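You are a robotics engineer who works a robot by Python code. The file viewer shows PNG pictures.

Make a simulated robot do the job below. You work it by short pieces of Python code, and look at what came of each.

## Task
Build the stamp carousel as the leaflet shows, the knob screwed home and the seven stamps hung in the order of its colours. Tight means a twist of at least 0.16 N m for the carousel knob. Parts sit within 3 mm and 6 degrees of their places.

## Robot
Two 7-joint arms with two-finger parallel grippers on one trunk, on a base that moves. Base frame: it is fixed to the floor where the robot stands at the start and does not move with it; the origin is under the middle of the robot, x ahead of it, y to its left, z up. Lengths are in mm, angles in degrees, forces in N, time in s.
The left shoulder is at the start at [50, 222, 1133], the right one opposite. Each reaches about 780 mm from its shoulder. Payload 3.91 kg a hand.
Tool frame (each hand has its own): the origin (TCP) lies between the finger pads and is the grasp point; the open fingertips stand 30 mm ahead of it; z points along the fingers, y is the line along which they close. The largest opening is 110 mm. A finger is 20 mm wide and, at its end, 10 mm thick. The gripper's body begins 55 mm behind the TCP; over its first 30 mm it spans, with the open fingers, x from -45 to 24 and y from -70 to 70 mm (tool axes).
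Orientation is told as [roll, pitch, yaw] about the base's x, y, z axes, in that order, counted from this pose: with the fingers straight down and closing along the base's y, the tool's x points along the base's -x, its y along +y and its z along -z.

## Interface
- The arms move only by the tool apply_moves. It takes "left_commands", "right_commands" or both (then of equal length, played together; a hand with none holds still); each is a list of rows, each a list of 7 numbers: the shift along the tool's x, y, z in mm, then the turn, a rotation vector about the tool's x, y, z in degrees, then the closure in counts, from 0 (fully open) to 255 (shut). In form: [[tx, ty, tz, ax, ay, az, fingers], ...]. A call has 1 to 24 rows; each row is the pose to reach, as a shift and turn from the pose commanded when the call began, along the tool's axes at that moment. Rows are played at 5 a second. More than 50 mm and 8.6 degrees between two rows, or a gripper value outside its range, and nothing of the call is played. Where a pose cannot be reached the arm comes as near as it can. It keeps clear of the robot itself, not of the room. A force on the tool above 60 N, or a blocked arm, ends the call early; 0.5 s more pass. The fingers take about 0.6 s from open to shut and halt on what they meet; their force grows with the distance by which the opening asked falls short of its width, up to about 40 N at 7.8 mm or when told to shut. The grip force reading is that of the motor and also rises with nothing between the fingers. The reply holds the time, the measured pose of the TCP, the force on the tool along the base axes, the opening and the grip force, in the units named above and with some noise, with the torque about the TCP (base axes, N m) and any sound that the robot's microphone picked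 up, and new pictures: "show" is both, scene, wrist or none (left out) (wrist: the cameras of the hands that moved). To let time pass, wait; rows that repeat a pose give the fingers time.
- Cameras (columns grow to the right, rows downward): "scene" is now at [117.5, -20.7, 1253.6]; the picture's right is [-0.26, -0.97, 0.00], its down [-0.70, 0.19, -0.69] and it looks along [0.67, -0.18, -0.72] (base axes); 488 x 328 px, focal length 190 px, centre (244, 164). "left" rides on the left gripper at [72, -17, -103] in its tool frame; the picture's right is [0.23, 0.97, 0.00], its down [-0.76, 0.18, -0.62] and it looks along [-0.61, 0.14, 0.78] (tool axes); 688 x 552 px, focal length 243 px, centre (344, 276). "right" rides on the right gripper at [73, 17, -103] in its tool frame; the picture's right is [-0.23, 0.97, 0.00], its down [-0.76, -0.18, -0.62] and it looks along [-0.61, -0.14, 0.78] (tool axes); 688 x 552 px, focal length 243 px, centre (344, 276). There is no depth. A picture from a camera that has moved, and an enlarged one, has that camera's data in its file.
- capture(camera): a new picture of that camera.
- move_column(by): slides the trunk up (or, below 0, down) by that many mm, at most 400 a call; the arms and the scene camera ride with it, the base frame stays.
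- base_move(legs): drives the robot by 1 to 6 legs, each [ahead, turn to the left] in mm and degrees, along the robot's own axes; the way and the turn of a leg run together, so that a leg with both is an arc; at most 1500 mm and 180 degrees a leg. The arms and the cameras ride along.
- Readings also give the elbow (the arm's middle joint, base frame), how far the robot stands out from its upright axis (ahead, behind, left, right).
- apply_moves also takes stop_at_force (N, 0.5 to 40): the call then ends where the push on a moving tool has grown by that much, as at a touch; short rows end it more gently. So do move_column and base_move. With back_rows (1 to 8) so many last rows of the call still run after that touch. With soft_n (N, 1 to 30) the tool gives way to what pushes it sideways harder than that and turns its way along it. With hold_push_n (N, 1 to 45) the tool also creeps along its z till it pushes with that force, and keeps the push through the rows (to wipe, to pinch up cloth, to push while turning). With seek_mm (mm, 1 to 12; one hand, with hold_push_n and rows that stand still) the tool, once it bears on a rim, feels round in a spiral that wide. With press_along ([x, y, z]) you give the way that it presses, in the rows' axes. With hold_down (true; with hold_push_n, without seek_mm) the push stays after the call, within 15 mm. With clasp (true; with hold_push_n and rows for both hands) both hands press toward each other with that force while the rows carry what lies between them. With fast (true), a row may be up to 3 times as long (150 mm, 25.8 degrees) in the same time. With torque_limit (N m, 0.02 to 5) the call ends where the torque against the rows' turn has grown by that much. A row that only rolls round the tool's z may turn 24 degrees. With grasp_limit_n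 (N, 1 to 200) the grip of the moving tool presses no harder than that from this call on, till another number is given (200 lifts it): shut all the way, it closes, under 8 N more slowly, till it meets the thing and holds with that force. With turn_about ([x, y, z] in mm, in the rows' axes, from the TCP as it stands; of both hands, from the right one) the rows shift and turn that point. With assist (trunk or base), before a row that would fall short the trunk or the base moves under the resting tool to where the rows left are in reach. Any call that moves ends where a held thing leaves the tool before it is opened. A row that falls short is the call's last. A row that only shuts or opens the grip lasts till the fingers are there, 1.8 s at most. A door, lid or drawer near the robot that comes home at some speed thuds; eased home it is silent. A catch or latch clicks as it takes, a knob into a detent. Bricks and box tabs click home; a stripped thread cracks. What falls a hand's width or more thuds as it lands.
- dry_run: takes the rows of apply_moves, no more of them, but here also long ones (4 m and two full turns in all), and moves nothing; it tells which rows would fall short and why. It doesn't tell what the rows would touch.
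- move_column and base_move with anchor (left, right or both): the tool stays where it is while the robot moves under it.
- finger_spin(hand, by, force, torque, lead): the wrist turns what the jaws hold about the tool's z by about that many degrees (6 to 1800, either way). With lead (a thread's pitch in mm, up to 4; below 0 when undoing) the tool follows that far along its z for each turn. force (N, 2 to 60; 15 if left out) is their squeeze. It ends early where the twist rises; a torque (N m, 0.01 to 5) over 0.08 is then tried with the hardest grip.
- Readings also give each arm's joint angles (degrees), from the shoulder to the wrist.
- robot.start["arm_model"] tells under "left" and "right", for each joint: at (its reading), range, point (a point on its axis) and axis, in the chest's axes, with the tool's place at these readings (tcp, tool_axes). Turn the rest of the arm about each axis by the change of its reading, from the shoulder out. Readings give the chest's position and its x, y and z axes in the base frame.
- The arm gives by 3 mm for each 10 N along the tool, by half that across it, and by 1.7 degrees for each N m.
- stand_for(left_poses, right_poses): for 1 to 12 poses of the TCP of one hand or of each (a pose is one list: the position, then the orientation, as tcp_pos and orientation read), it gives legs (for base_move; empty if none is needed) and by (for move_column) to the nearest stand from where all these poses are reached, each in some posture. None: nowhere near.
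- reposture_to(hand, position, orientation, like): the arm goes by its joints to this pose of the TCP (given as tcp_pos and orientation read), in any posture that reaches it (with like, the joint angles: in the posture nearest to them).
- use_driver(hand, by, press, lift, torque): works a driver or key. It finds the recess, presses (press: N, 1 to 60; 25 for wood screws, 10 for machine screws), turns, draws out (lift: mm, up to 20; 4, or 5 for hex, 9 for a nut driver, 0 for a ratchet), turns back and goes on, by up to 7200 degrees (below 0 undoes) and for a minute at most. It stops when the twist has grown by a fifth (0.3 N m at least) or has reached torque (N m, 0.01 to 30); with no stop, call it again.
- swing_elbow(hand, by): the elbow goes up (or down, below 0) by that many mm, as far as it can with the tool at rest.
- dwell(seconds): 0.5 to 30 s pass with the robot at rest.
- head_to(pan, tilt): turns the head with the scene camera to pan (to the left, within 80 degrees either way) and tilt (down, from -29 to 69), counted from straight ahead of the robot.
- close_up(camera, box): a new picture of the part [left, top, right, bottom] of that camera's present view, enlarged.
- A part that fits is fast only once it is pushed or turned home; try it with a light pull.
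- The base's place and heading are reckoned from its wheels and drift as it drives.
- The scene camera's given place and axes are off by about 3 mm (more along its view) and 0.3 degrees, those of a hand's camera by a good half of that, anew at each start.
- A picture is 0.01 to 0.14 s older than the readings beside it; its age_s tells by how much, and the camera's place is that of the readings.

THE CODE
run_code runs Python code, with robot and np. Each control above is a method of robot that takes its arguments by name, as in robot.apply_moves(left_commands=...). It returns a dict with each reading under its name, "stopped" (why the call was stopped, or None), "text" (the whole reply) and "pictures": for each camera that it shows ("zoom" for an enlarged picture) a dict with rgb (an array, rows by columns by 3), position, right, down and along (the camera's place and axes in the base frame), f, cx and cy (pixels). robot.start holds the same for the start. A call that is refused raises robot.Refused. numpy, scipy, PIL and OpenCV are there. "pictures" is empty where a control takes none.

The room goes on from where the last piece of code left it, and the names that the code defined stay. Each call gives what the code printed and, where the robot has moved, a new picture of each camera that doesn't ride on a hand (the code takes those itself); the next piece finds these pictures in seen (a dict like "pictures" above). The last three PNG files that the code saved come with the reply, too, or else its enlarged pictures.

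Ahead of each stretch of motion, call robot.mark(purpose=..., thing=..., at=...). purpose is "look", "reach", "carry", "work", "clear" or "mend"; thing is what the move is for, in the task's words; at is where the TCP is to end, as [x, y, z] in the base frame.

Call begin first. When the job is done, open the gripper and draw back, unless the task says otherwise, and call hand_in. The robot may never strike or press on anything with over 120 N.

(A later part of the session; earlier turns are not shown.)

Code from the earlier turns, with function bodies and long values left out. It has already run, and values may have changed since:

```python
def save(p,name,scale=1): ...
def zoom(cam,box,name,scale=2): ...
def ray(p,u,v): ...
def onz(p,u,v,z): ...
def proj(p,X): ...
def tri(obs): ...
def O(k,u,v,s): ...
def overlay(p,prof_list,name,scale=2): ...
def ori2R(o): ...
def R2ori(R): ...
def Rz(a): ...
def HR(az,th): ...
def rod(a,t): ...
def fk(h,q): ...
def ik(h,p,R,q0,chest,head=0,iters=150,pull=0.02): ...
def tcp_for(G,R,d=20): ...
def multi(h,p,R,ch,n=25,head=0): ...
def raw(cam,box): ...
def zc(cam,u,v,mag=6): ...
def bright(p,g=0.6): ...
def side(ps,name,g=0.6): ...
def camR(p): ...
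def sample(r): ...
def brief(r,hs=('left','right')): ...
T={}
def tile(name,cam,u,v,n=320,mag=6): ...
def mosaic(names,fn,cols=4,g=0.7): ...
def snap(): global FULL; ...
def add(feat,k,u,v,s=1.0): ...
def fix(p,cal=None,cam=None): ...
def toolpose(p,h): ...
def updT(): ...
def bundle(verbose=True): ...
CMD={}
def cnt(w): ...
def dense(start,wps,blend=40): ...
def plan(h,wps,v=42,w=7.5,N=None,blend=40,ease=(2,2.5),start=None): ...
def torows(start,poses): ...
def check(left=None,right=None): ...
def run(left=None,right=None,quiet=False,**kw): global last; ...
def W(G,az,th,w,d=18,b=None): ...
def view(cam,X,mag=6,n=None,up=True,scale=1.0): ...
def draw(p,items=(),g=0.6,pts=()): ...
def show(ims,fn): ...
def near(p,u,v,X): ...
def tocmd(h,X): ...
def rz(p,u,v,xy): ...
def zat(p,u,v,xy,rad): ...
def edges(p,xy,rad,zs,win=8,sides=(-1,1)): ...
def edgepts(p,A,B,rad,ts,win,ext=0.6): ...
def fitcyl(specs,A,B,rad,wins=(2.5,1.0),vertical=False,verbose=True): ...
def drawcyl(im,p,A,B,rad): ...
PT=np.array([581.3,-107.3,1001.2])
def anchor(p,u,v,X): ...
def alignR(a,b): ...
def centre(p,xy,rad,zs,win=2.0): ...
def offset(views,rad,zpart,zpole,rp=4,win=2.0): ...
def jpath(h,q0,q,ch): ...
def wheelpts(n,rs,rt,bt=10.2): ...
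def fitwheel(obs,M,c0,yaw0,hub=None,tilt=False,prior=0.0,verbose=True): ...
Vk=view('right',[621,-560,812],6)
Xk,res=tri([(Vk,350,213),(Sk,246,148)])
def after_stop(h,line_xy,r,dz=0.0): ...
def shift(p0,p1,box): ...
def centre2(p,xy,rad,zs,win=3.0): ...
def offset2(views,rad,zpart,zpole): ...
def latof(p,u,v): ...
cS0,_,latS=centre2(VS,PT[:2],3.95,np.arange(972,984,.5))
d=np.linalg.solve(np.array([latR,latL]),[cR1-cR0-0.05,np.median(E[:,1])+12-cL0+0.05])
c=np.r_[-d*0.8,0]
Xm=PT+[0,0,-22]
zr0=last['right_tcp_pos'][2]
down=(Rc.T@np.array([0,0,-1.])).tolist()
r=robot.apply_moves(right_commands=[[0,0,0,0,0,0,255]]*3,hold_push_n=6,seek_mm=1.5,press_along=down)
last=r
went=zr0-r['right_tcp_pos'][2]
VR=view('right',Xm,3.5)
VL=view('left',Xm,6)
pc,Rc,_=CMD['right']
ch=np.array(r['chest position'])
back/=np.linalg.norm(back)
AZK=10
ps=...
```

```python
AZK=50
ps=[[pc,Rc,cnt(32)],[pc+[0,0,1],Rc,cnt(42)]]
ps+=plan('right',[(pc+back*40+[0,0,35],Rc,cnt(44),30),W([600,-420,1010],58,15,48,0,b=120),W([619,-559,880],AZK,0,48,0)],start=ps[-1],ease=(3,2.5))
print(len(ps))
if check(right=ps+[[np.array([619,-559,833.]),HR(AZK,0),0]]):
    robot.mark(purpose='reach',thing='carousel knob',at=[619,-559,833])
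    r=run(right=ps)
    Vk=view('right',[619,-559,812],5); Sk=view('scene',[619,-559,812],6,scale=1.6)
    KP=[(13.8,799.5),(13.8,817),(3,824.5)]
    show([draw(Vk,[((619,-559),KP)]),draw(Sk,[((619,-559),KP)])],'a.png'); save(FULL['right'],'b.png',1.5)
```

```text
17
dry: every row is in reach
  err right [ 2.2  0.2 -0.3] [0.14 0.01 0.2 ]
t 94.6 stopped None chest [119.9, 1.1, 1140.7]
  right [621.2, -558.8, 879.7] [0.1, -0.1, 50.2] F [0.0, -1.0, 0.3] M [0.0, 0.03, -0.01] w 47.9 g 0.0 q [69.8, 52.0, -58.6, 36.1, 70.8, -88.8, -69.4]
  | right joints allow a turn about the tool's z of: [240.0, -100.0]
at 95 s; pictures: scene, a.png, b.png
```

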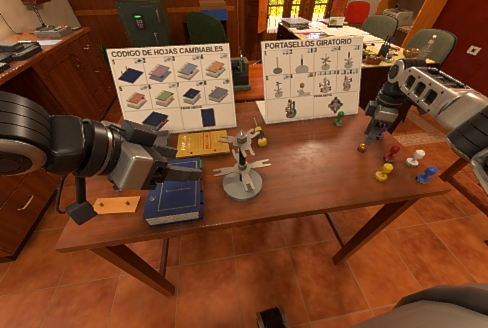

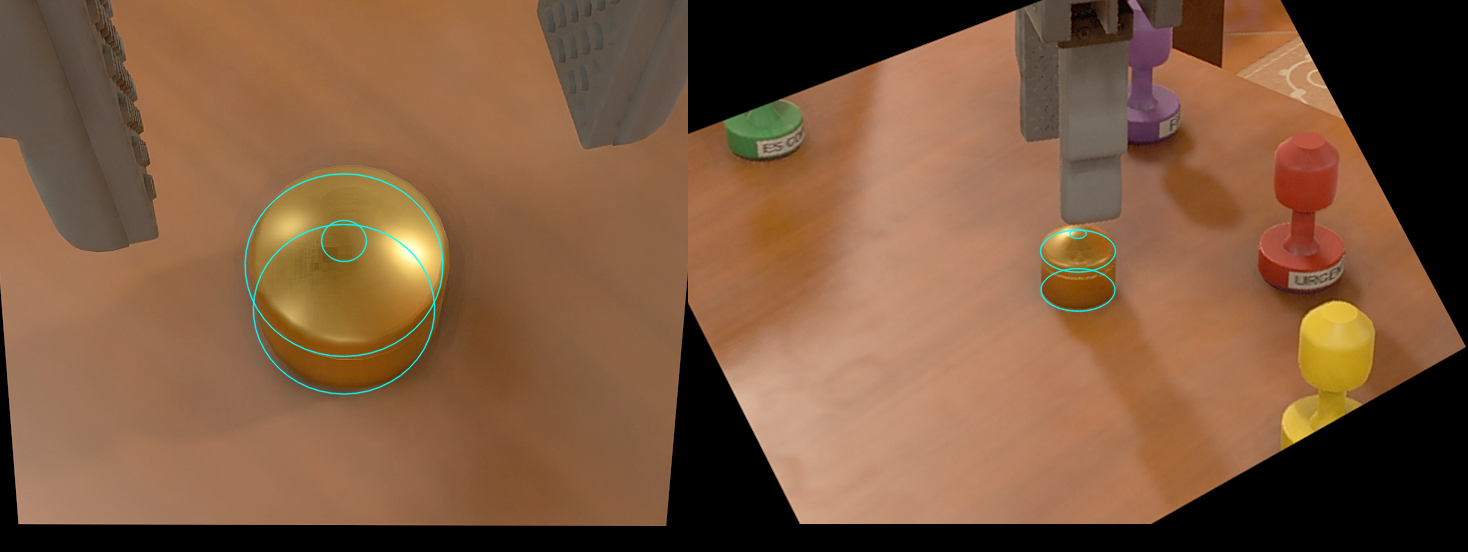

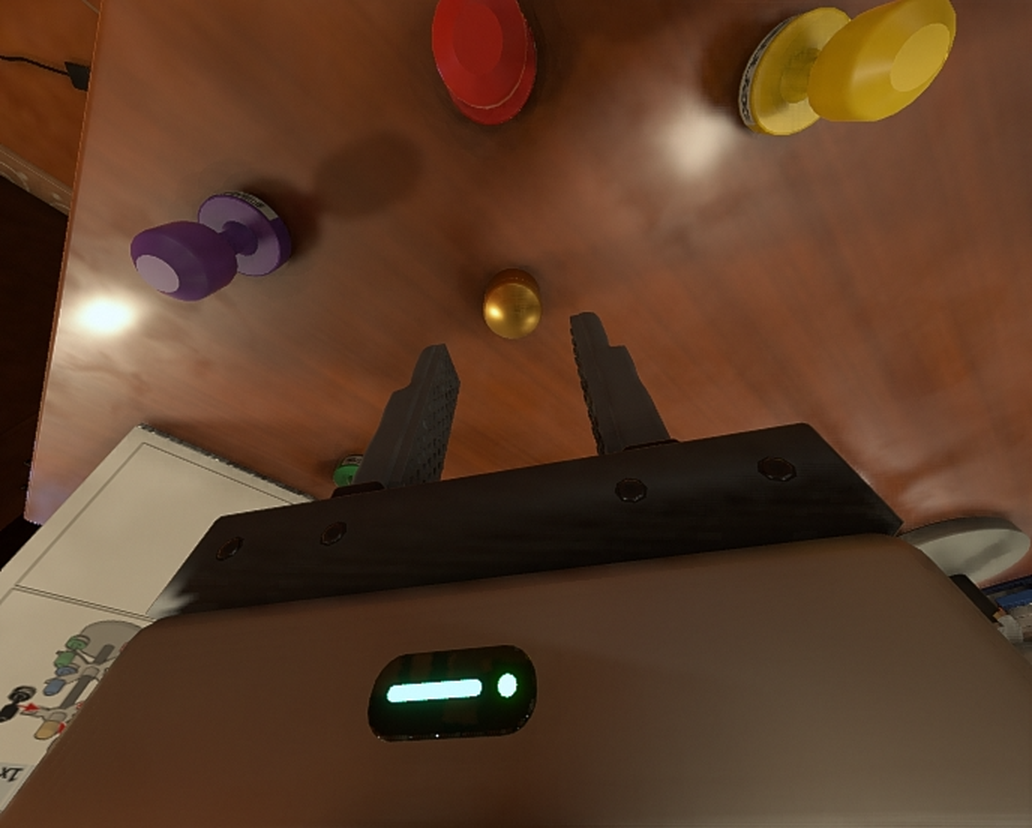

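```python
pt,Rt=toolpose(FULL['right'],'right'); print(pt,CMD['right'][0])
Sk2=view('scene',[619,-559,840],6,scale=2.6)
pts=[pt+Rt@np.array([a,b,z]) for a in (10,-10) for b,z in ((24,30),(34,30),(-24,30),(-34,30),(34,10))]
show([draw(Sk2,[((619,-559),KP)],pts=pts,g=0.7)],'a.png')
Xk2=onz(Vk,351,258,817); print(Xk2,Rt.T@(Xk2-pt))
for n,(u,v) in dict(purple=(157,273),red=(476,42),yellow=(920,57)).items(): print(n,onz(fix(FULL['right']),u/1.5,v/1.5,857.5))
```

```text
[ 622.12 -557.84  881.64] [ 619. -559.  880.]
[ 620.12 -559.47  817.  ] [ 2.75  0.49 64.63]
purple [ 666.46 -670.34  857.5 ]
red [ 558.31 -616.42  857.5 ]
yellow [ 495.25 -529.2   857.5 ]
at 95 s; pictures: a.png
```

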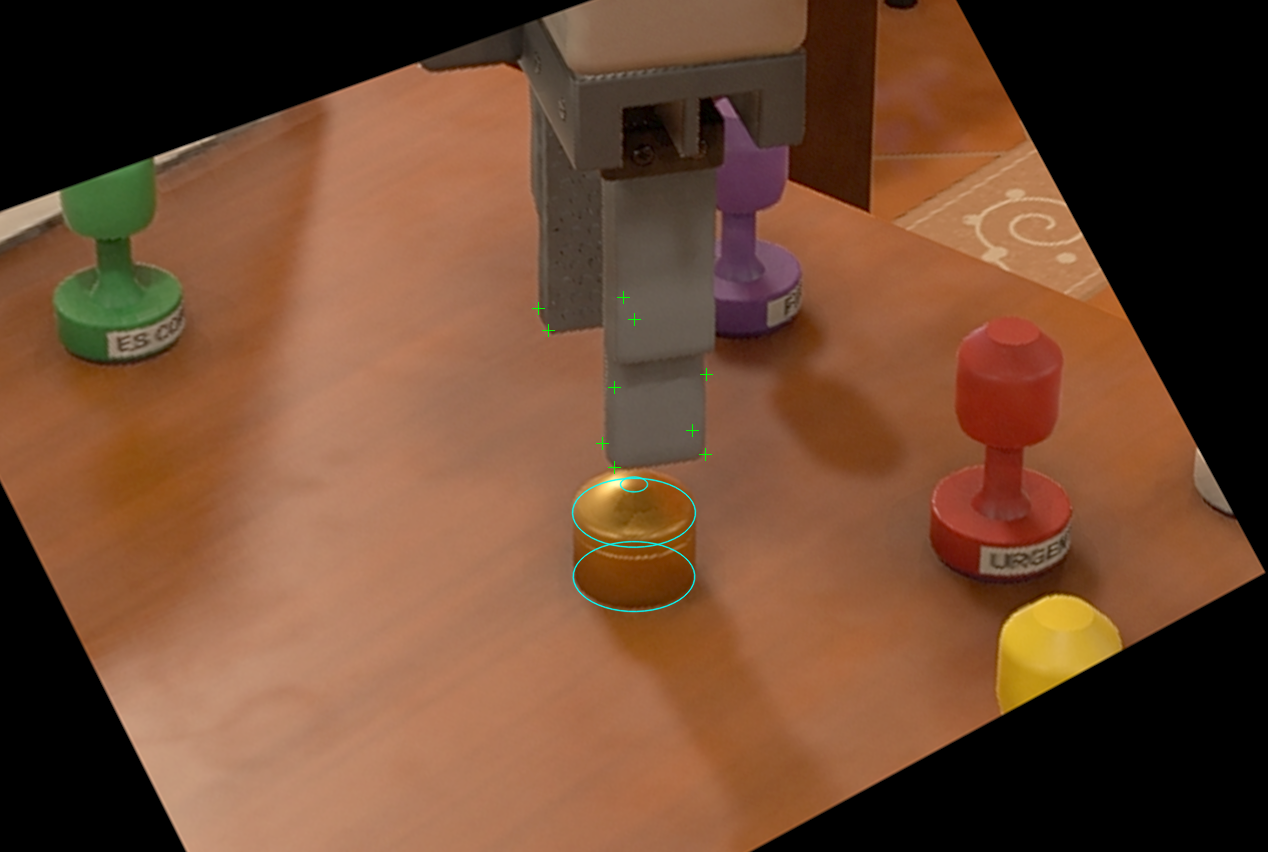

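```python
Gk=tocmd('right',[619.4,-559.3,833.3]); print(Gk)
Rk=HR(AZK,0)
ps=plan('right',[(Gk+[0,0,22],Rk,cnt(44)),(Gk,Rk,cnt(38))],v=18,blend=12,ease=(2,3))
ps+=[[ps[-1][0],ps[-1][1],255]]
r=run(right=ps,grasp_limit_n=25)
Vk=view('right',[619,-559,812],5); Sk2=view('scene',[619,-559,820],6,scale=2)
pt,Rt=toolpose(FULL['right'],'right'); print(pt)
show([draw(Vk,[(pt[:2],[(13.8,pt[2]-33),(13.8,pt[2]-16)])]),draw(Sk2,g=0.7)],'a.png')
```

```text
[ 616.17 -560.58  831.67]
  err right [ 4.53 -0.42  0.33] [0.14 0.01 0.2 ]
t 96.8 stopped None chest [119.7, 1.1, 1140.7]
  right [620.7, -561.0, 832.0] [0.1, -0.1, 50.2] F [0.7, 0.2, 0.5] M [-0.03, -0.01, 0.01] w 26.9 g 23.6 q [65.8, 48.6, -57.9, 29.5, 70.8, -82.9, -72.6]
  | right joints allow a turn about the tool's z of: [240.0, -100.0]
[ 619.79 -559.96  833.52]
at 97 s; pictures: scene, a.png
```

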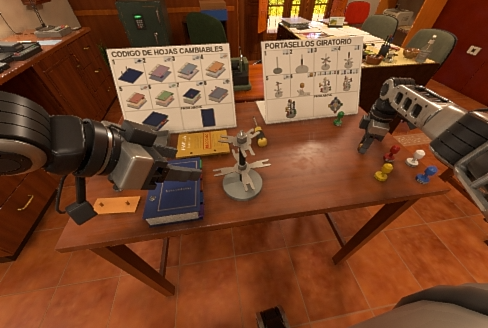

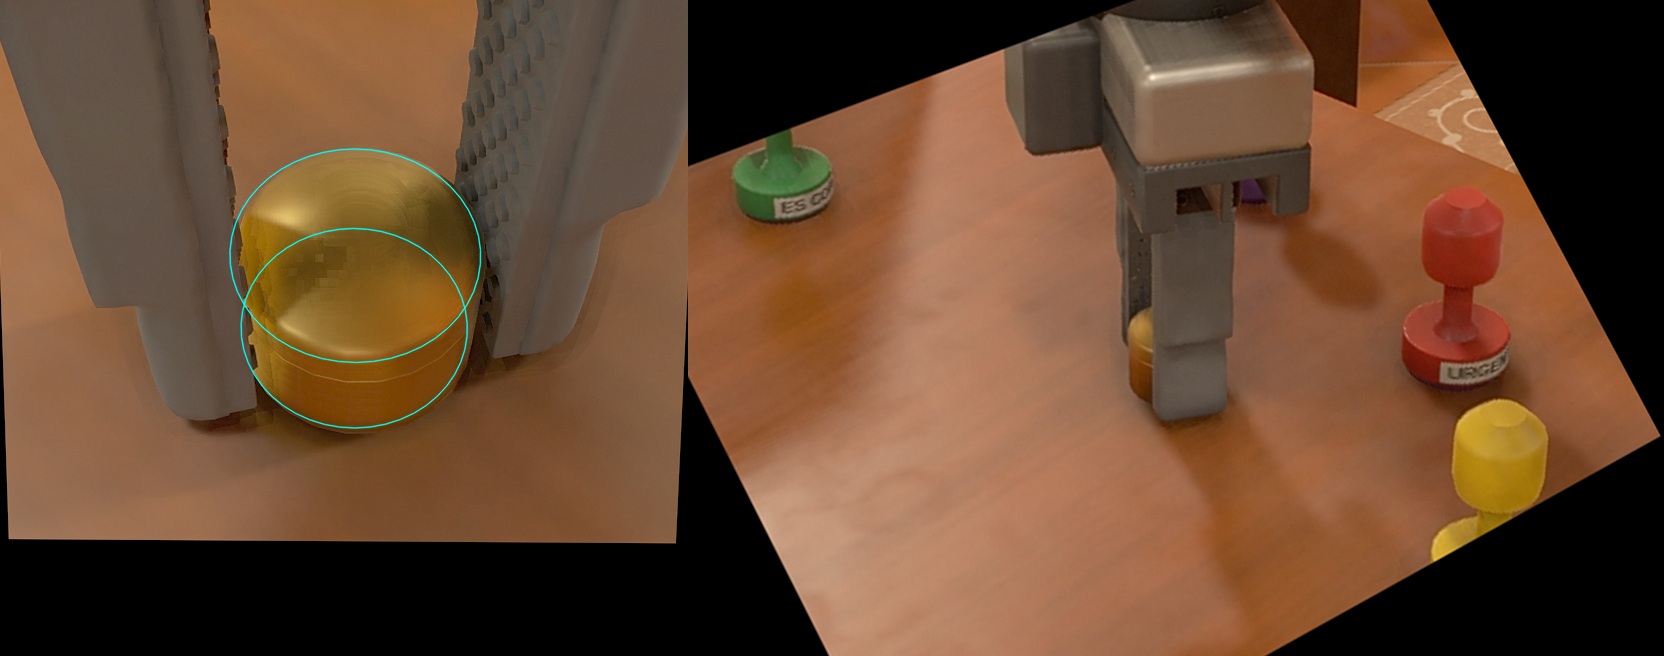

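```python
Gh=np.array([579.0,-107.3,1044.])
ps=plan('right',[(Gk+[-4,15,90],Rk,255,60),(np.array([588,-260,1062.]),Rk,255,110),(Gh+[0,-25,10],Rk,255,20),(Gh,Rk,255)],ease=(3,4),v=42)
print(len(ps)); print([(p).round(0).tolist() for p,R,g in ps])
if check(right=ps+[[Gh-[0,0,25],Rk,255]]):
    robot.mark(purpose='carry',thing='carousel knob',at=[581.3,-107.3,1033])
    r=run(right=ps)
    Xm=PT+[0,0,8]
    VR=view('right',Xm,4); VL=view('left',Xm,6); VS=view('scene',Xm,6,scale=2.2)
    show([draw(VR,g=0.8),draw(VL,g=0.8)],'a.png'); show([draw(VS,g=0.9)],'b.png')
```

```text
17
[[616.0, -559.0, 838.0], [615.0, -556.0, 859.0], [613.0, -549.0, 892.0], [611.0, -526.0, 925.0], [608.0, -492.0, 948.0], [605.0, -455.0, 966.0], [601.0, -419.0, 984.0], [598.0, -382.0, 1002.0], [595.0, -345.0, 1020.0], [592.0, -307.0, 1036.0], [589.0, -268.0, 1049.0], [586.0, -228.0, 1057.0], [583.0, -188.0, 1057.0], [580.0, -152.0, 1055.0], [579.0, -126.0, 1051.0], [579.0, -112.0, 1046.0], [579.0, -107.0, 1044.0]]
dry: every row is in reach
  err right [ 1.6  0.  -1.1] [-0.06 -0.08  0.1 ]
t 100.6 stopped None chest [119.3, 0.1, 1142.0]
  right [580.6, -107.3, 1042.9] [-0.1, 0.0, 50.1] F [0.4, 0.0, -1.4] M [0.01, 0.0, -0.02] w 26.9 g 23.4 q [95.9, 29.3, -80.8, 91.6, 95.5, -101.8, 13.0]
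  | right joints allow a turn about the tool's z of: [160.0, -180.0]
at 101 s; pictures: scene, a.png, b.png
```

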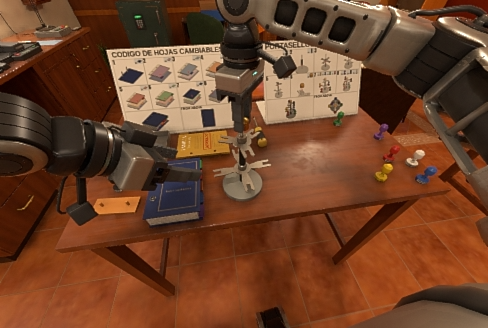

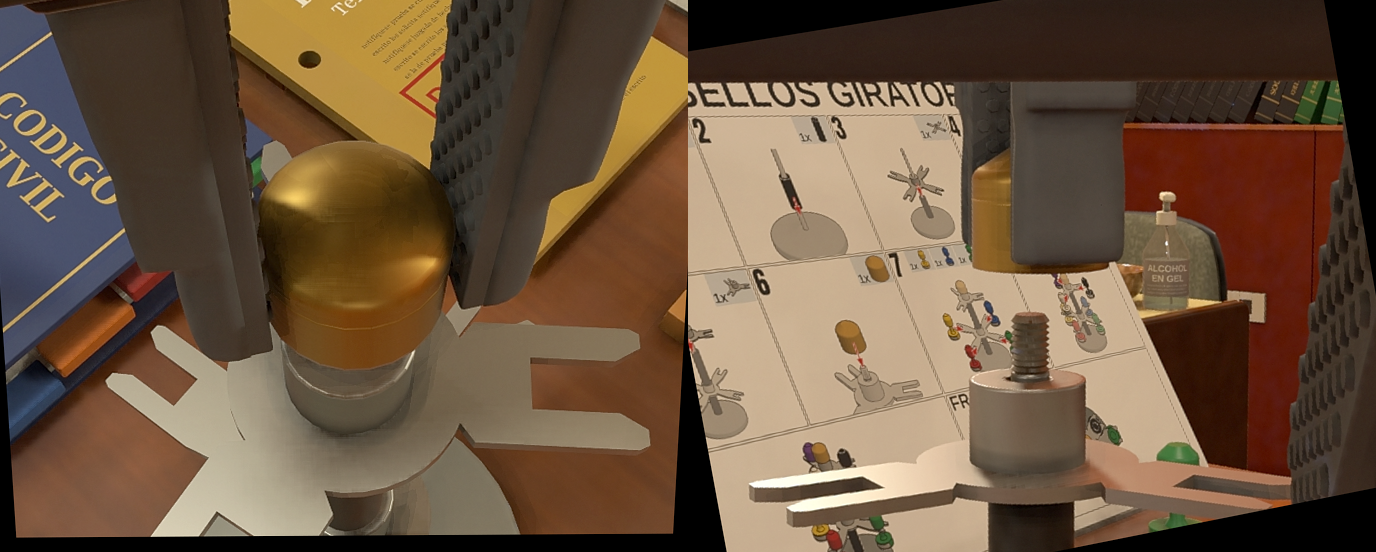

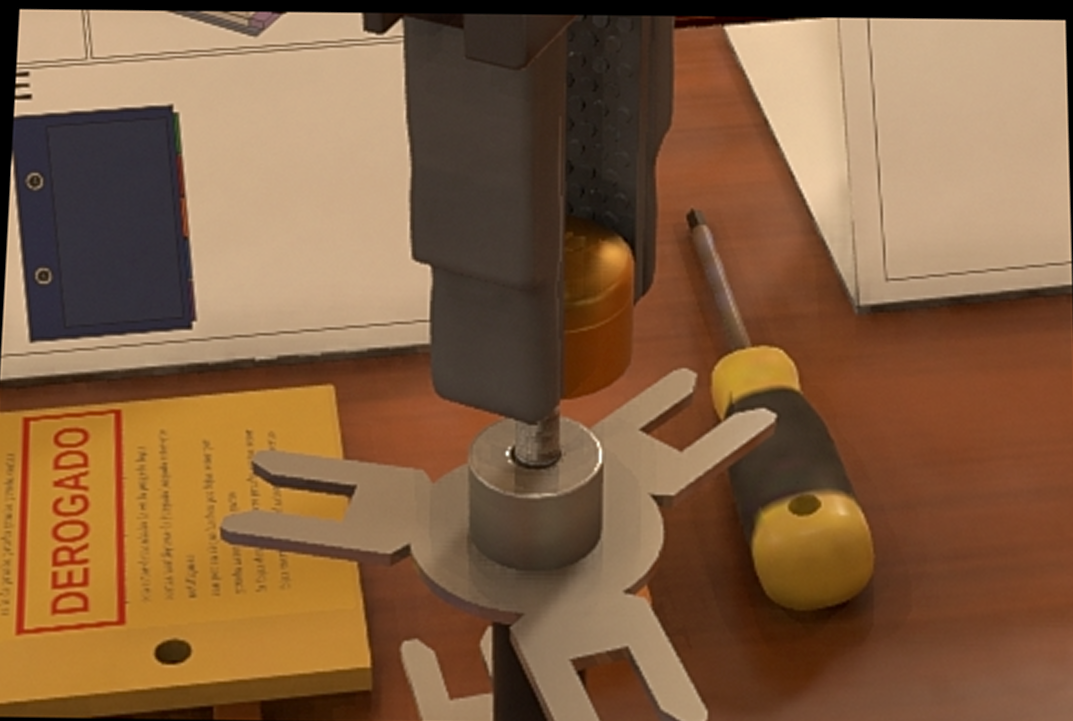

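```python
cL0,_,latL=centre2(VL,PT[:2],3.7,np.arange(992,999,.25)); E,_,_=edges(VL,PT[:2]+latL*2,13.8,np.arange(1013,1026,2.),2,sides=(-1,)); print('left',cL0,E[:,1]+2,latof(VL,1108-688,268))
E2,latS,_=edges(VS,PT[:2]+latS*3,13.8,np.arange(1013,1026,2.),2,sides=(1,)); print('scene',latof(VS,537,440),E2[:,1]+3)
cR1,w,latR=centre2(VR,PT[:2],13.8,np.arange(1011,1016,.5),4); print('right',cR1,w,latof(VR,359,512),latof(VR,349,385))
print('knob bottom',zat(VL,1040-688,274,PT[:2],13),'top',zat(VL,342,314,PT[:2],0))
RK=(latof(VL,1108-688,268)-(np.median(E[:,1])+2))/2; print(RK)
b=np.array([np.median(E[:,1])+2+13.8-cL0,np.median(E2[:,1])+3-13.8-latof(VS,537,440)])
d=np.linalg.solve(np.array([latL,latS]),b); print(b,d,'pred right',d@latR)
```

```text
left -0.5999999999999979 [-12.7  -13.35 -12.2  -12.15 -12.2  -12.2  -12.2 ] 15.499597706998294
scene 0.17465517367607575 [16.15 16.25 16.3  16.25 16.8  18.25 16.3 ]
right 1.4000000000000048 13.919999999999991 4.243643585133933 1.063293346330224
knob bottom 1011.0 top 1001.3
13.849798853499149
[2.2  2.33] [-1.29 -2.07] pred right 0.8859888486236965
at 101 s; pictures: none, as the robot has not moved
```

```python
pc,Rc,_=CMD['right']; c=np.r_[-d,0]
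r=run(right=[[pc+c*0.7+[0,0,-2.5],Rc,255],[pc+c+[0,0,-6],Rc,255],[pc+c+[0,0,-7.5],Rc,255]])
def knobcheck(zb):
    global VL,VS,VR
    Xm=PT+[0,0,4]
    VR=view('right',Xm,4); VL=view('left',Xm,6); VS=view('scene',Xm,6,scale=1.6)
    show([draw(VL,g=0.8),draw(VS,g=0.9)],'a.png')
    cL0,_,latL=centre2(VL,PT[:2],8.75,np.arange(945,960,.5)); cL0b,_,_=centre2(VL,PT[:2],3.7,np.arange(992,999,.25)); E,_,_=edges(VL,PT[:2],13.8,np.arange(zb+2,zb+14,2.),2.5,sides=(-1,))
    cS0,_,latS=centre2(VS,PT[:2],12,np.arange(975,984,.5)); E2,latS,_=edges(VS,PT[:2],13.8,np.arange(zb+2,zb+14,2.),2.5,sides=(1,))
    print(cL0b,E[:,1],cS0,E2[:,1])
    b=np.array([np.median(E[:,1])+13.8-cL0b,np.median(E2[:,1])-13.8-0.17]); d=np.linalg.solve(np.array([latL,latS]),b); print(b,d); return d
d=knobcheck(1003.5)
```

```text
err right [1.81 1.13 1.  ] [-0.06 -0.08  0.1 ]
t 101.6 stopped None chest [119.2, 0.1, 1142.0]
  right [582.1, -104.1, 1037.5] [-0.1, 0.0, 50.1] F [-0.2, -0.1, -1.4] M [-0.03, 0.02, -0.01] w 26.9 g 23.6 q [95.2, 28.7, -81.2, 91.3, 94.8, -101.1, 13.1]
  | right joints allow a turn about the tool's z of: [160.0, -180.0]
-0.6399999999999979 [-15.5  -15.6  -15.65 -15.65 -15.65 -15.65] -0.09999999999999742 [12.2  12.1  12.1  12.05 11.85 12.35]
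[-1.21 -1.87] [0.24 1.87]
at 102 s; pictures: scene, a.png
```

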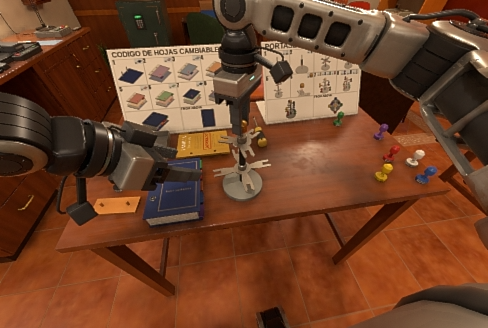

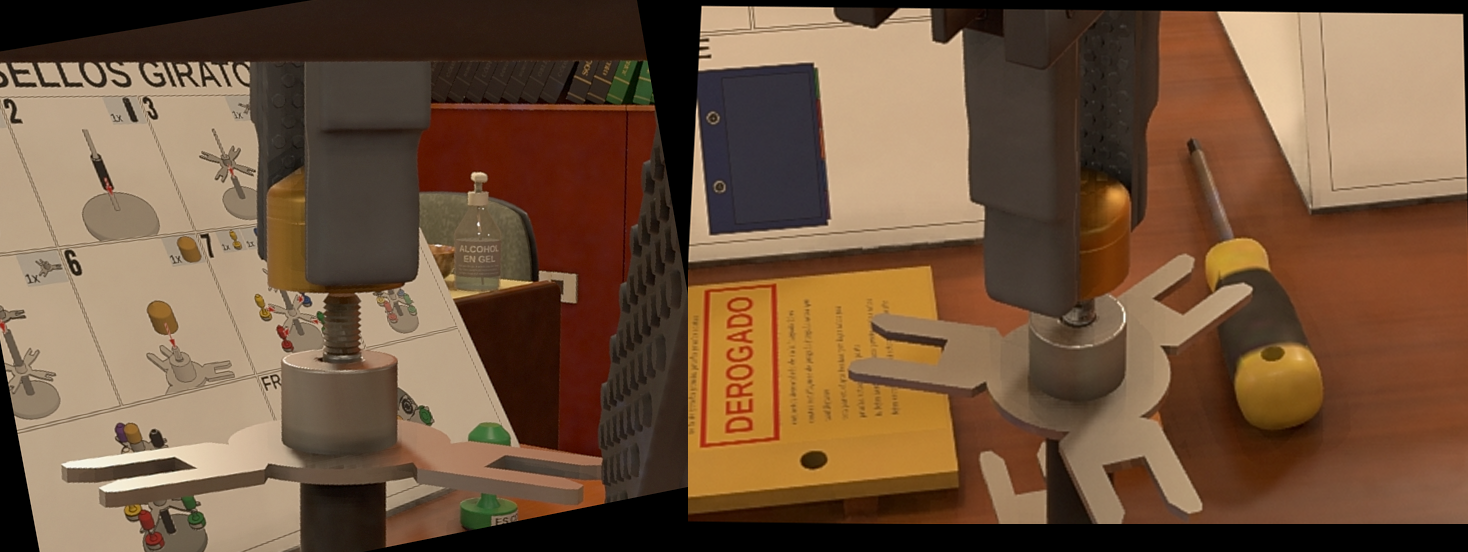

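```python
pc,Rc,_=CMD['right']; c=np.array([-0.15,-1.15,0])
r=run(right=[[pc+c+[0,0,-0.7],Rc,255],[pc+c+[0,0,-1.2],Rc,255]])
d=knobcheck(1002.5); print('bottom',zat(VL,336,294,PT[:2],13))
```

```text
err right [ 1.66  0.18 -0.7 ] [0.  0.  0.1]
t 102.2 stopped None chest [119.2, 0.1, 1142.0]
  right [581.8, -106.2, 1034.6] [0.0, 0.0, 50.1] F [-0.2, -0.7, -1.6] M [-0.02, 0.0, -0.01] w 26.9 g 23.7 q [94.9, 29.0, -81.2, 91.6, 94.6, -101.0, 13.1]
  | right joints allow a turn about the tool's z of: [160.0, -180.0]
-0.4399999999999977 [-15.05 -15.35 -16.15 -16.15 -14.45 -14.45] -0.11999999999999744 [13.65 13.65 13.6  13.55 14.4  15.9 ]
[-0.96 -0.32] [1.11 0.05]
bottom 1003.3
at 102 s; pictures: scene, a.png
```

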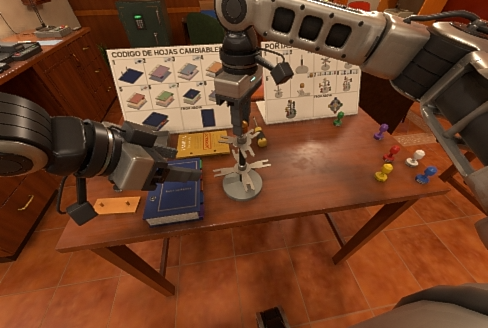

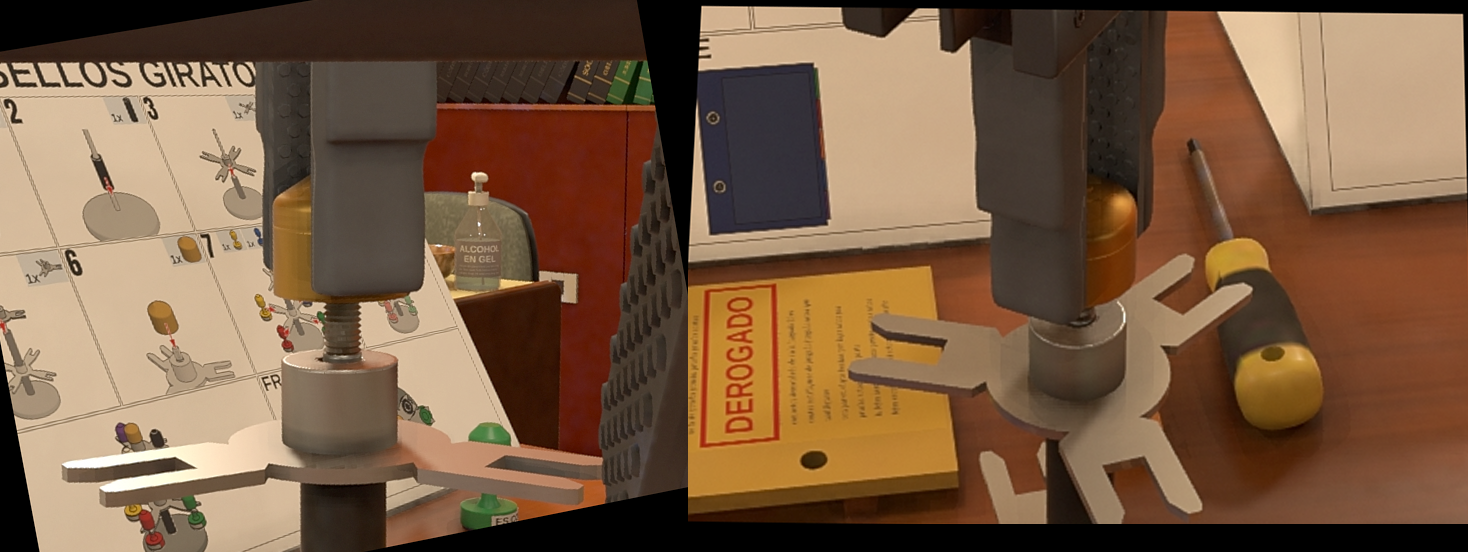

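```python
robot.mark(purpose='work',thing='carousel knob',at=[581.3,-107.3,1023])
z_a=last['right_tcp_pos'][2]
rows=[[0,0,0,0,0,0,255]]*4+[[0,0,0,0,0,-a,255] for a in (8,24,44,66,88,110,130,146,154)]
r=robot.apply_moves(right_commands=rows,hold_push_n=4)
brief(r,('right',)); last=r; snap()
Xm=PT+[0,0,4]
def lookknob(fn='a.png'):
    global VL,VS
    VL=view('left',Xm,6); VS=view('scene',Xm,6,scale=1.6); show([draw(VL,g=0.8),draw(VS,g=0.9)],fn)
lookknob()
```

```text
t 105.3 stopped None chest [119.0, -0.2, 1142.0]
  right [581.8, -106.1, 1024.9] [0.2, 0.1, -156.1] F [-0.7, -1.7, 2.7] M [0.03, 0.05, -0.23] w 27.4 g 21.3 q [89.7, 28.5, -76.0, 92.1, 90.1, -104.0, -140.3]
  | right joints allow a turn about the tool's z of: [310.0, -30.0]
at 105 s; pictures: scene, a.png
```

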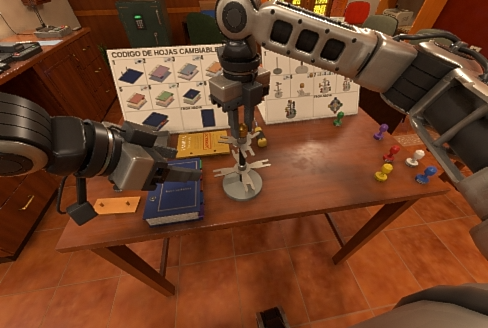

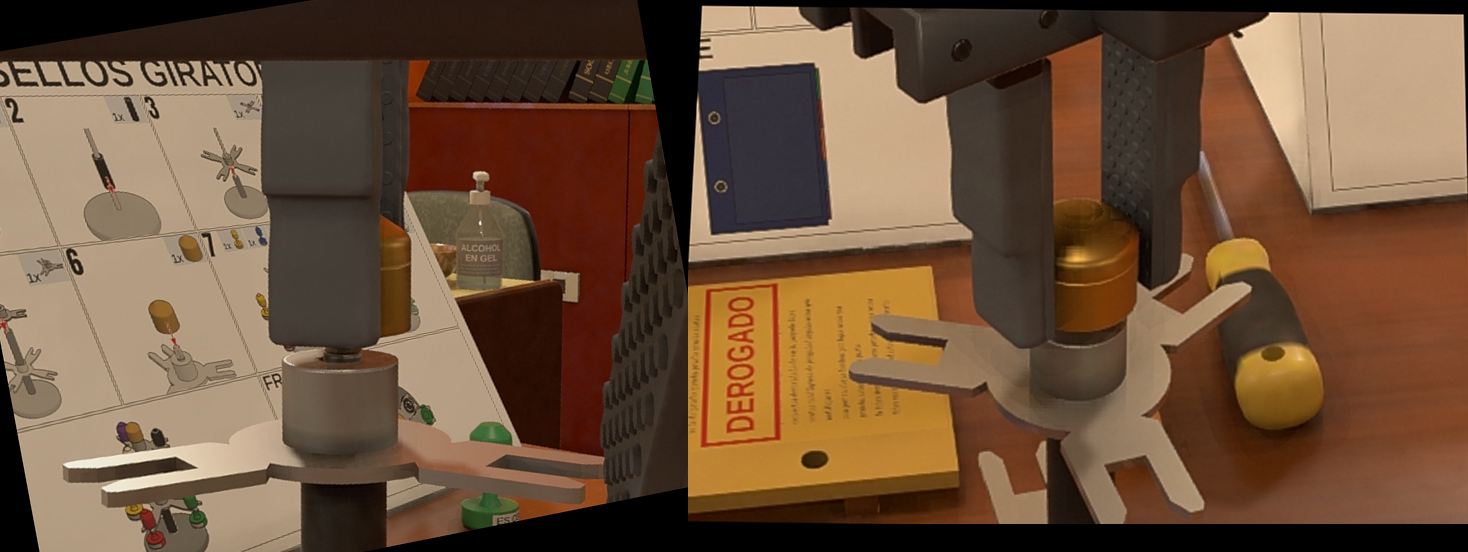

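```python
VR=view('right',PT+[0,0,2],4); VL=view('left',PT+[0,0,0],6,scale=1.8); VS=view('scene',PT+[0,0,0],6,scale=2.5)
show([draw(VR,g=0.8)],'a.png'); show([draw(VL,g=0.8)[200:800,350:900],draw(VS,g=0.9)[150:750,350:900]],'b.png')
E,_,_=edges(VL,PT[:2],13.8,np.arange(996,1012,2.),2,sides=(1,)); print(E)
E,_,_=edges(VS,PT[:2],13.8,np.arange(996,1012,2.),2,sides=(1,)); print(E)
```

```text
[[ 996.     13.65]
 [ 998.     13.6 ]
 [1000.     13.65]
 [1002.     13.6 ]
 [1004.     13.6 ]
 [1006.     13.6 ]
 [1008.     13.6 ]
 [1010.     13.6 ]]
[[ 996.     14.05]
 [ 998.     14.05]
 [1000.     14.3 ]
 [1002.     14.45]
 [1004.     14.4 ]
 [1006.     14.4 ]
 [1008.     14.4 ]
 [1010.     14.35]]
at 105 s; pictures: a.png, b.png
```

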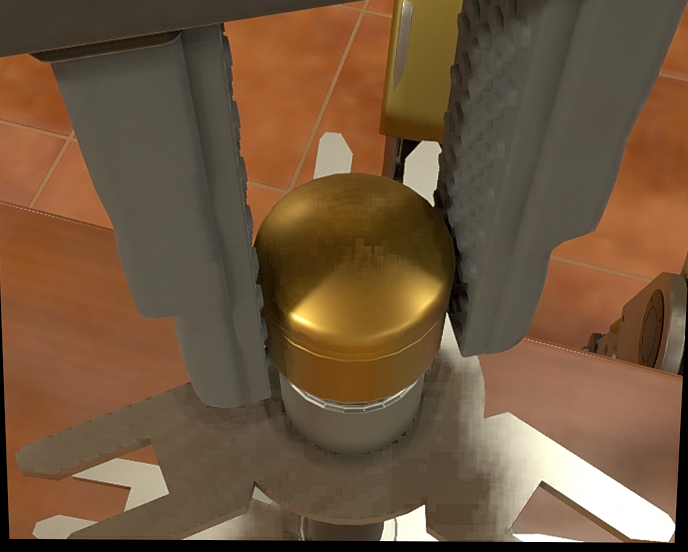

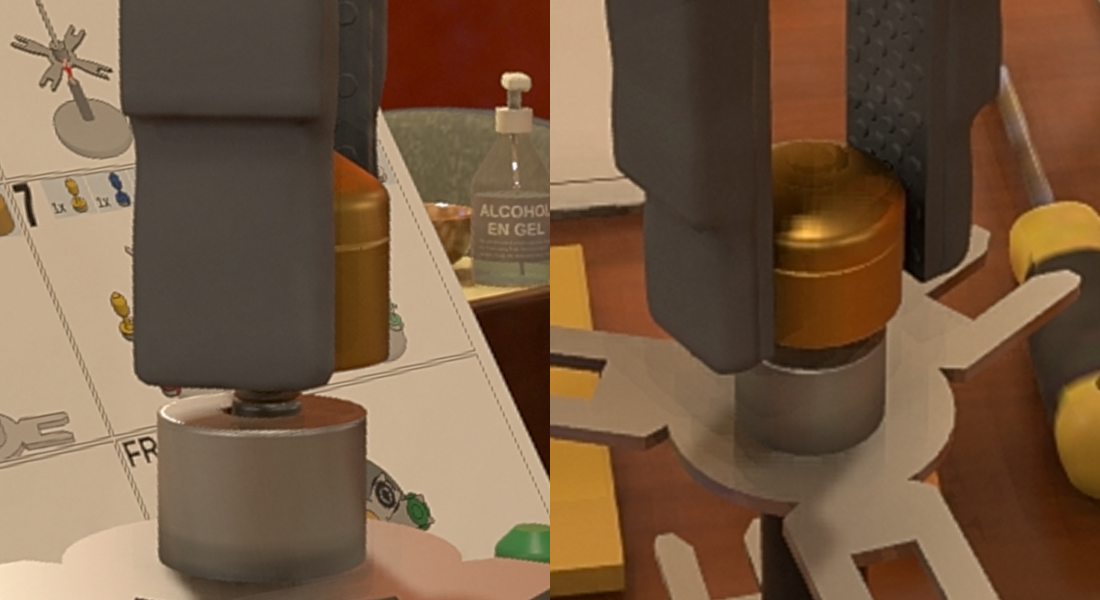

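```python
r=robot.apply_moves(right_commands=[[0,0,0,0,0,0,cnt(35)],[0,0,-4.5,0,0,0,cnt(35)]])
brief(r,('right',))
r=robot.finger_spin(hand='right',by=1800,force=15,torque=0.21,lead=1.25)
brief(r,('right',)); last=r; snap(); lookknob()
```

```text
t 107.8 stopped None chest [119.6, -0.1, 1143.7]
  right [582.2, -106.9, 1028.9] [0.3, 0.1, -155.7] F [0.5, -0.1, -0.6] M [0.03, -0.02, 0.02] w 35.1 g 0.1 q [90.4, 28.5, -76.5, 92.1, 90.7, -103.8, -140.7]
  | right joints allow a turn about the tool's z of: [310.0, -30.0]
t 169.9 stopped None chest [119.2, -0.0, 1141.3]
  right [581.5, -106.0, 1023.9] [-0.4, -0.4, -86.6] F [-0.5, -0.4, -0.1] M [0.02, 0.01, 0.03] w 42.5 g 0.0 q [78.9, 24.4, -60.4, 91.7, 79.7, -115.3, 149.0]
  | fingers rolled: 1190.0
  | strokes: 7
at 170 s; pictures: scene, a.png
```

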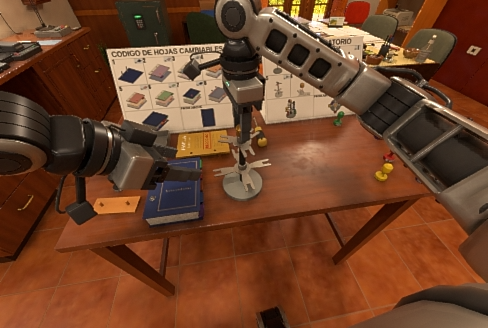

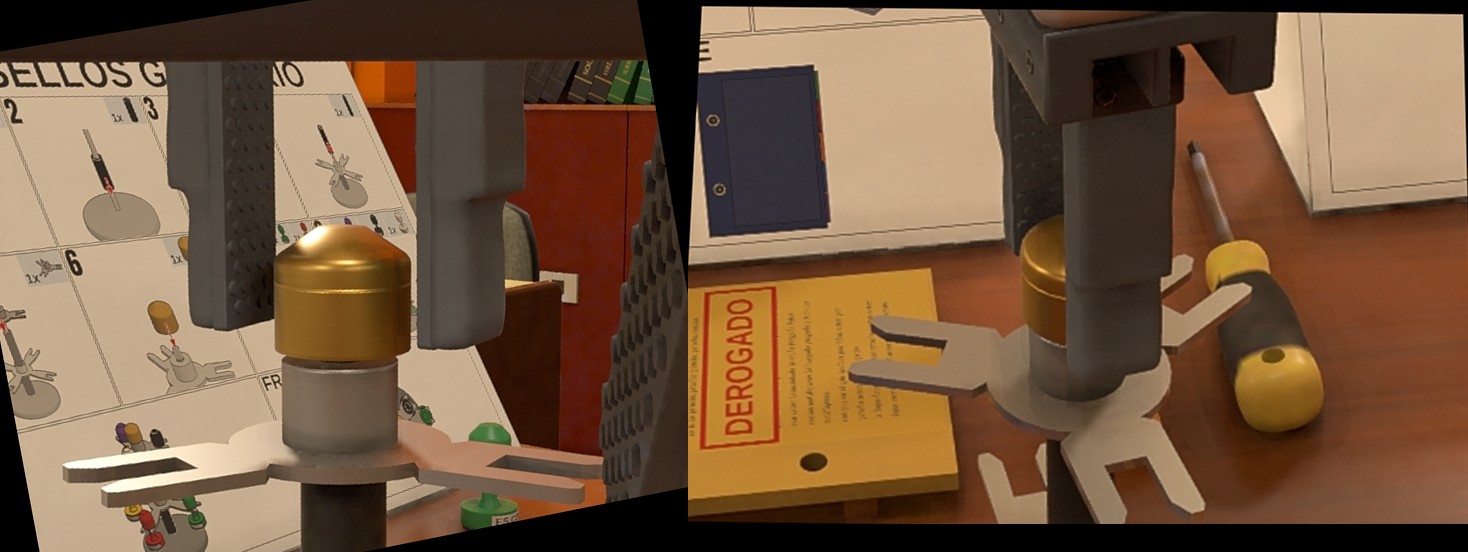

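```python
print(r['text']); print('bottom',zat(VL,342,361,PT[:2],13),'hub top',zat(VL,342,369,PT[:2],12))
r=robot.finger_spin(hand='right',by=900,force=15,torque=0.21,lead=1.25)
print(r['text']); last=r; snap(); lookknob()
```

```text
time: 169.9
left_tcp_pos: [498.2, 41.3, 1023.6]
left_orientation: [-0.3, -45.3, -59.8]
left_wrist_force: [-0.1, 0.6, -0.5]
left_mean force: [-0.07, -0.06, 0.04]
left_moment: [0.0, 0.0, -0.01]
left_gripper_width: 70.0
left_grasp_force: 0.1
left_joint angles: [77.0, 49.1, -72.3, 133.1, 70.6, -59.8, 26.1]
left_elbow: [376.4, 436.5, 1101.3]
right_tcp_pos: [581.5, -106.0, 1023.9]
right_orientation: [-0.4, -0.4, -86.6]
right_wrist_force: [-0.5, -0.4, -0.1]
right_mean force: [0.2, -0.15, 0.03]
right_moment: [0.02, 0.01, 0.03]
right_gripper_width: 42.5
right_grasp_force: 0.0
right_joint angles: [78.9, 24.4, -60.4, 91.7, 79.7, -115.3, 149.0]
right_elbow: [440.2, -328.1, 1097.9]
trunk travel left (down, up): [-386.0, 96.0]
robot x, y, heading: [117.5, -0.4, -0.3]
stands out: [521.0, 293.0, 500.0, 400.0]
chest position: [119.2, -0.0, 1141.3]
chest axes: [[1.0, -0.0015, 0.0], [0.0015, 1.0, 0.0], [0.0, 0.0, 1.0]]
head pan, tilt: [-15.0, 46.4]
fingers rolled: 1190.0
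strokes: 7
bottom 990.0 hub top 988.3
time: 203.2
left_tcp_pos: [498.2, 41.3, 1023.6]
left_orientation: [-0.3, -45.3, -59.8]
left_wrist_force: [0.2, -0.3, 0.4]
left_mean force: [-0.03, 0.02, 0.0]
left_moment: [0.0, -0.03, -0.05]
left_gripper_width: 70.0
left_grasp_force: 0.0
left_joint angles: [77.0, 49.1, -72.3, 133.1, 70.6, -59.8, 26.1]
left_elbow: [376.4, 436.5, 1101.3]
right_tcp_pos: [581.6, -106.9, 1021.9]
right_orientation: [-0.1, 0.6, 11.6]
right_wrist_force: [0.5, 0.4, 0.3]
right_mean force: [0.24, -0.01, 0.12]
right_moment: [-0.01, -0.02, 0.0]
right_gripper_width: 42.6
right_grasp_force: 0.0
right_joint angles: [78.6, 24.5, -60.4, 91.7, 79.7, -115.2, 50.8]
right_elbow: [443.7, -330.2, 1096.0]
trunk travel left (down, up): [-383.0, 100.0]
robot x, y, heading: [117.5, -0.4, -0.3]
stands out: [511.0, 293.0, 500.0, 401.0]
chest position: [119.2, -0.0, 1141.3]
chest axes: [[1.0, -0.0015, 0.0], [0.0015, 1.0, 0.0], [0.0, 0.0, 1.0]]
head pan, tilt: [-15.0, 46.4]
fingers rolled: 260.0
strokes: 4
stopped: the twist at the wrist rose to the torque asked for
at 203 s; pictures: scene, a.png
```

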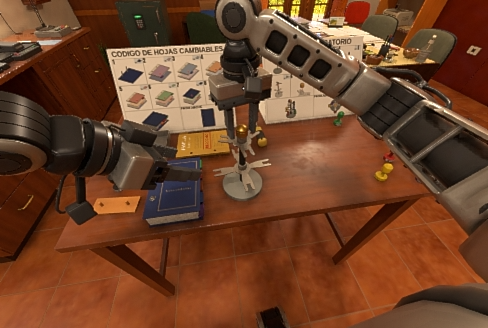

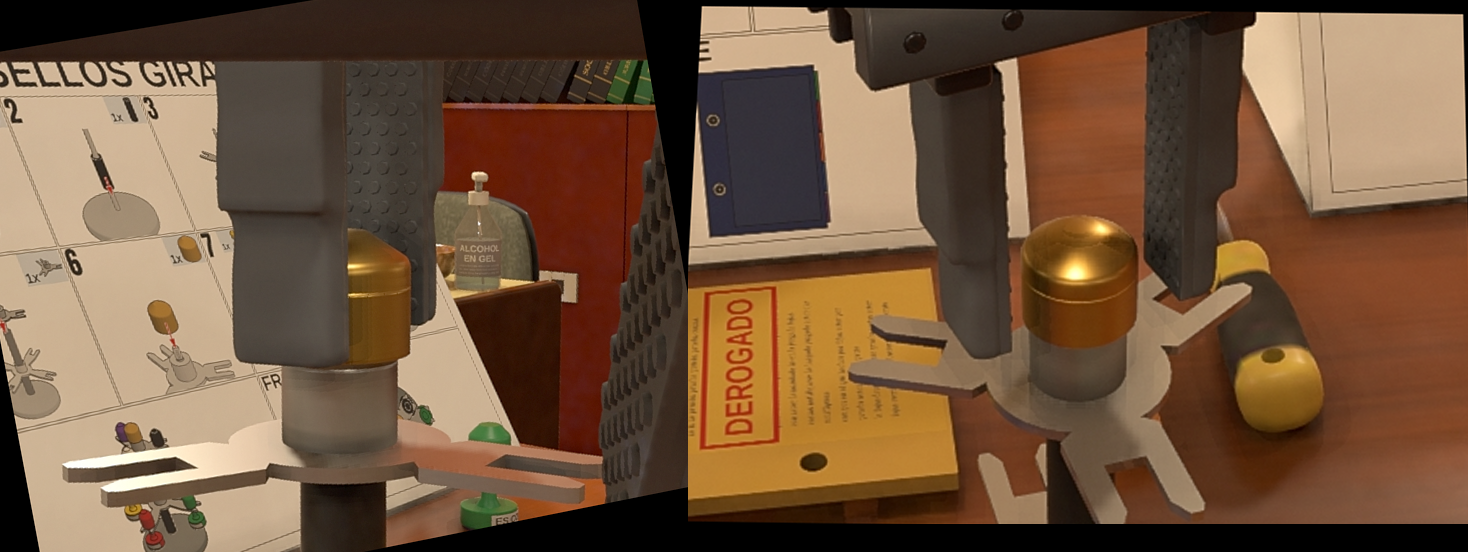

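```python
def resync(h,r,w=None):
    CMD[h]=[np.array(r[h+'_tcp_pos'],float),ori2R(r[h+'_orientation']),cnt(r[h+'_gripper_width']) if w is None else w]
resync('right',r)
ST=dict(yellow=[495.1,-528.6],blue=[454.2,-644.7],red=[557.5,-615.3],white=[516.7,-667.5],purple=[667,-671.5],black=[666.9,250.7])
ST['green']=onz(fix(T['S_green']),857-720+.5,560-480+.5,857.5)[:2].tolist(); print(ST['green'])
ZG=851.
def pregrasp(n,az,back=55): return W(np.r_[ST[n],ZG]-HR(az,45)[:,2]*back,az,45,44,20)
pc,Rc,_=CMD['right']
ps=plan('right',[(pc+[0,0,50],Rc,cnt(44),30),(np.array([560,-250,1060.]),HR(18,12),cnt(44),100),(np.array([470,-520,960.]),HR(28,38),cnt(44),60),pregrasp('yellow',30)],ease=(3,3))
print(len(ps)); print([(p).round(0).tolist() for p,R,g in ps])
SP=[(15,802.5),(15,812.5),(4,820),(10,834.3),(11,852),(5.4,858)]
def lookstamp(h,n):
    V=view(h,np.r_[ST[n],830],3.6); S_=view('scene',np.r_[ST[n],830],6,scale=1.6)
    show([draw(V,[(ST[n],SP)],g=0.7),draw(S_,[(ST[n],SP)],g=0.8)],'a.png')
    c1,w1,lat=centre2(V,ST[n],15,np.arange(804,811,.5),4); c2,w2,_=centre2(V,ST[n],4,np.arange(820,831,.5),4); c3,w3,_=centre2(V,ST[n],11,np.arange(840,851,.5),4)
    print('foot',round(c1,2),round(w1,2),'neck',round(c2,2),round(w2,2),'head',round(c3,2),round(w3,2),'tool-cmd',toolpose(FULL[h],h)[0]-CMD[h][0])
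    return V,np.array(ST[n])+lat*np.median([c1,c2,c3])
if check(right=ps):
    robot.mark(purpose='reach',thing='yellow stamp',at=tcp_for(np.r_[ST['yellow'],ZG],HR(30,45),20).tolist())
    r=run(right=ps)
    V,xy=lookstamp('right','yellow')
```

```text
[783.7139530115246, -570.4979570420825]
17
[[582.0, -107.0, 1028.0], [582.0, -107.0, 1048.0], [579.0, -126.0, 1069.0], [573.0, -165.0, 1067.0], [566.0, -204.0, 1063.0], [558.0, -242.0, 1056.0], [549.0, -279.0, 1047.0], [538.0, -315.0, 1036.0], [527.0, -350.0, 1023.0], [515.0, -386.0, 1010.0], [503.0, -421.0, 997.0], [491.0, -456.0, 984.0], [479.0, -491.0, 969.0], [467.0, -522.0, 949.0], [457.0, -542.0, 925.0], [451.0, -552.0, 909.0], [449.0, -555.0, 904.0]]
dry: every row is in reach
  err right [-0.47  0.72  1.87] [-0.3  -0.06 -0.08]
t 207.3 stopped None chest [119.1, -0.0, 1132.0]
  right [448.7, -554.4, 905.9] [-0.4, -44.9, 30.2] F [0.2, -0.1, -0.3] M [0.03, -0.03, 0.0] w 43.5 g 0.1 q [86.6, 110.4, -105.8, 90.5, 137.1, -48.7, -74.8]
  | right joints allow a turn about the tool's z of: [260.0, -110.0]
foot 0.16 15.3 neck 0.84 4.24 head 0.24 11.3 tool-cmd [-0.8   0.71  1.05]
at 207 s; pictures: scene, a.png
```

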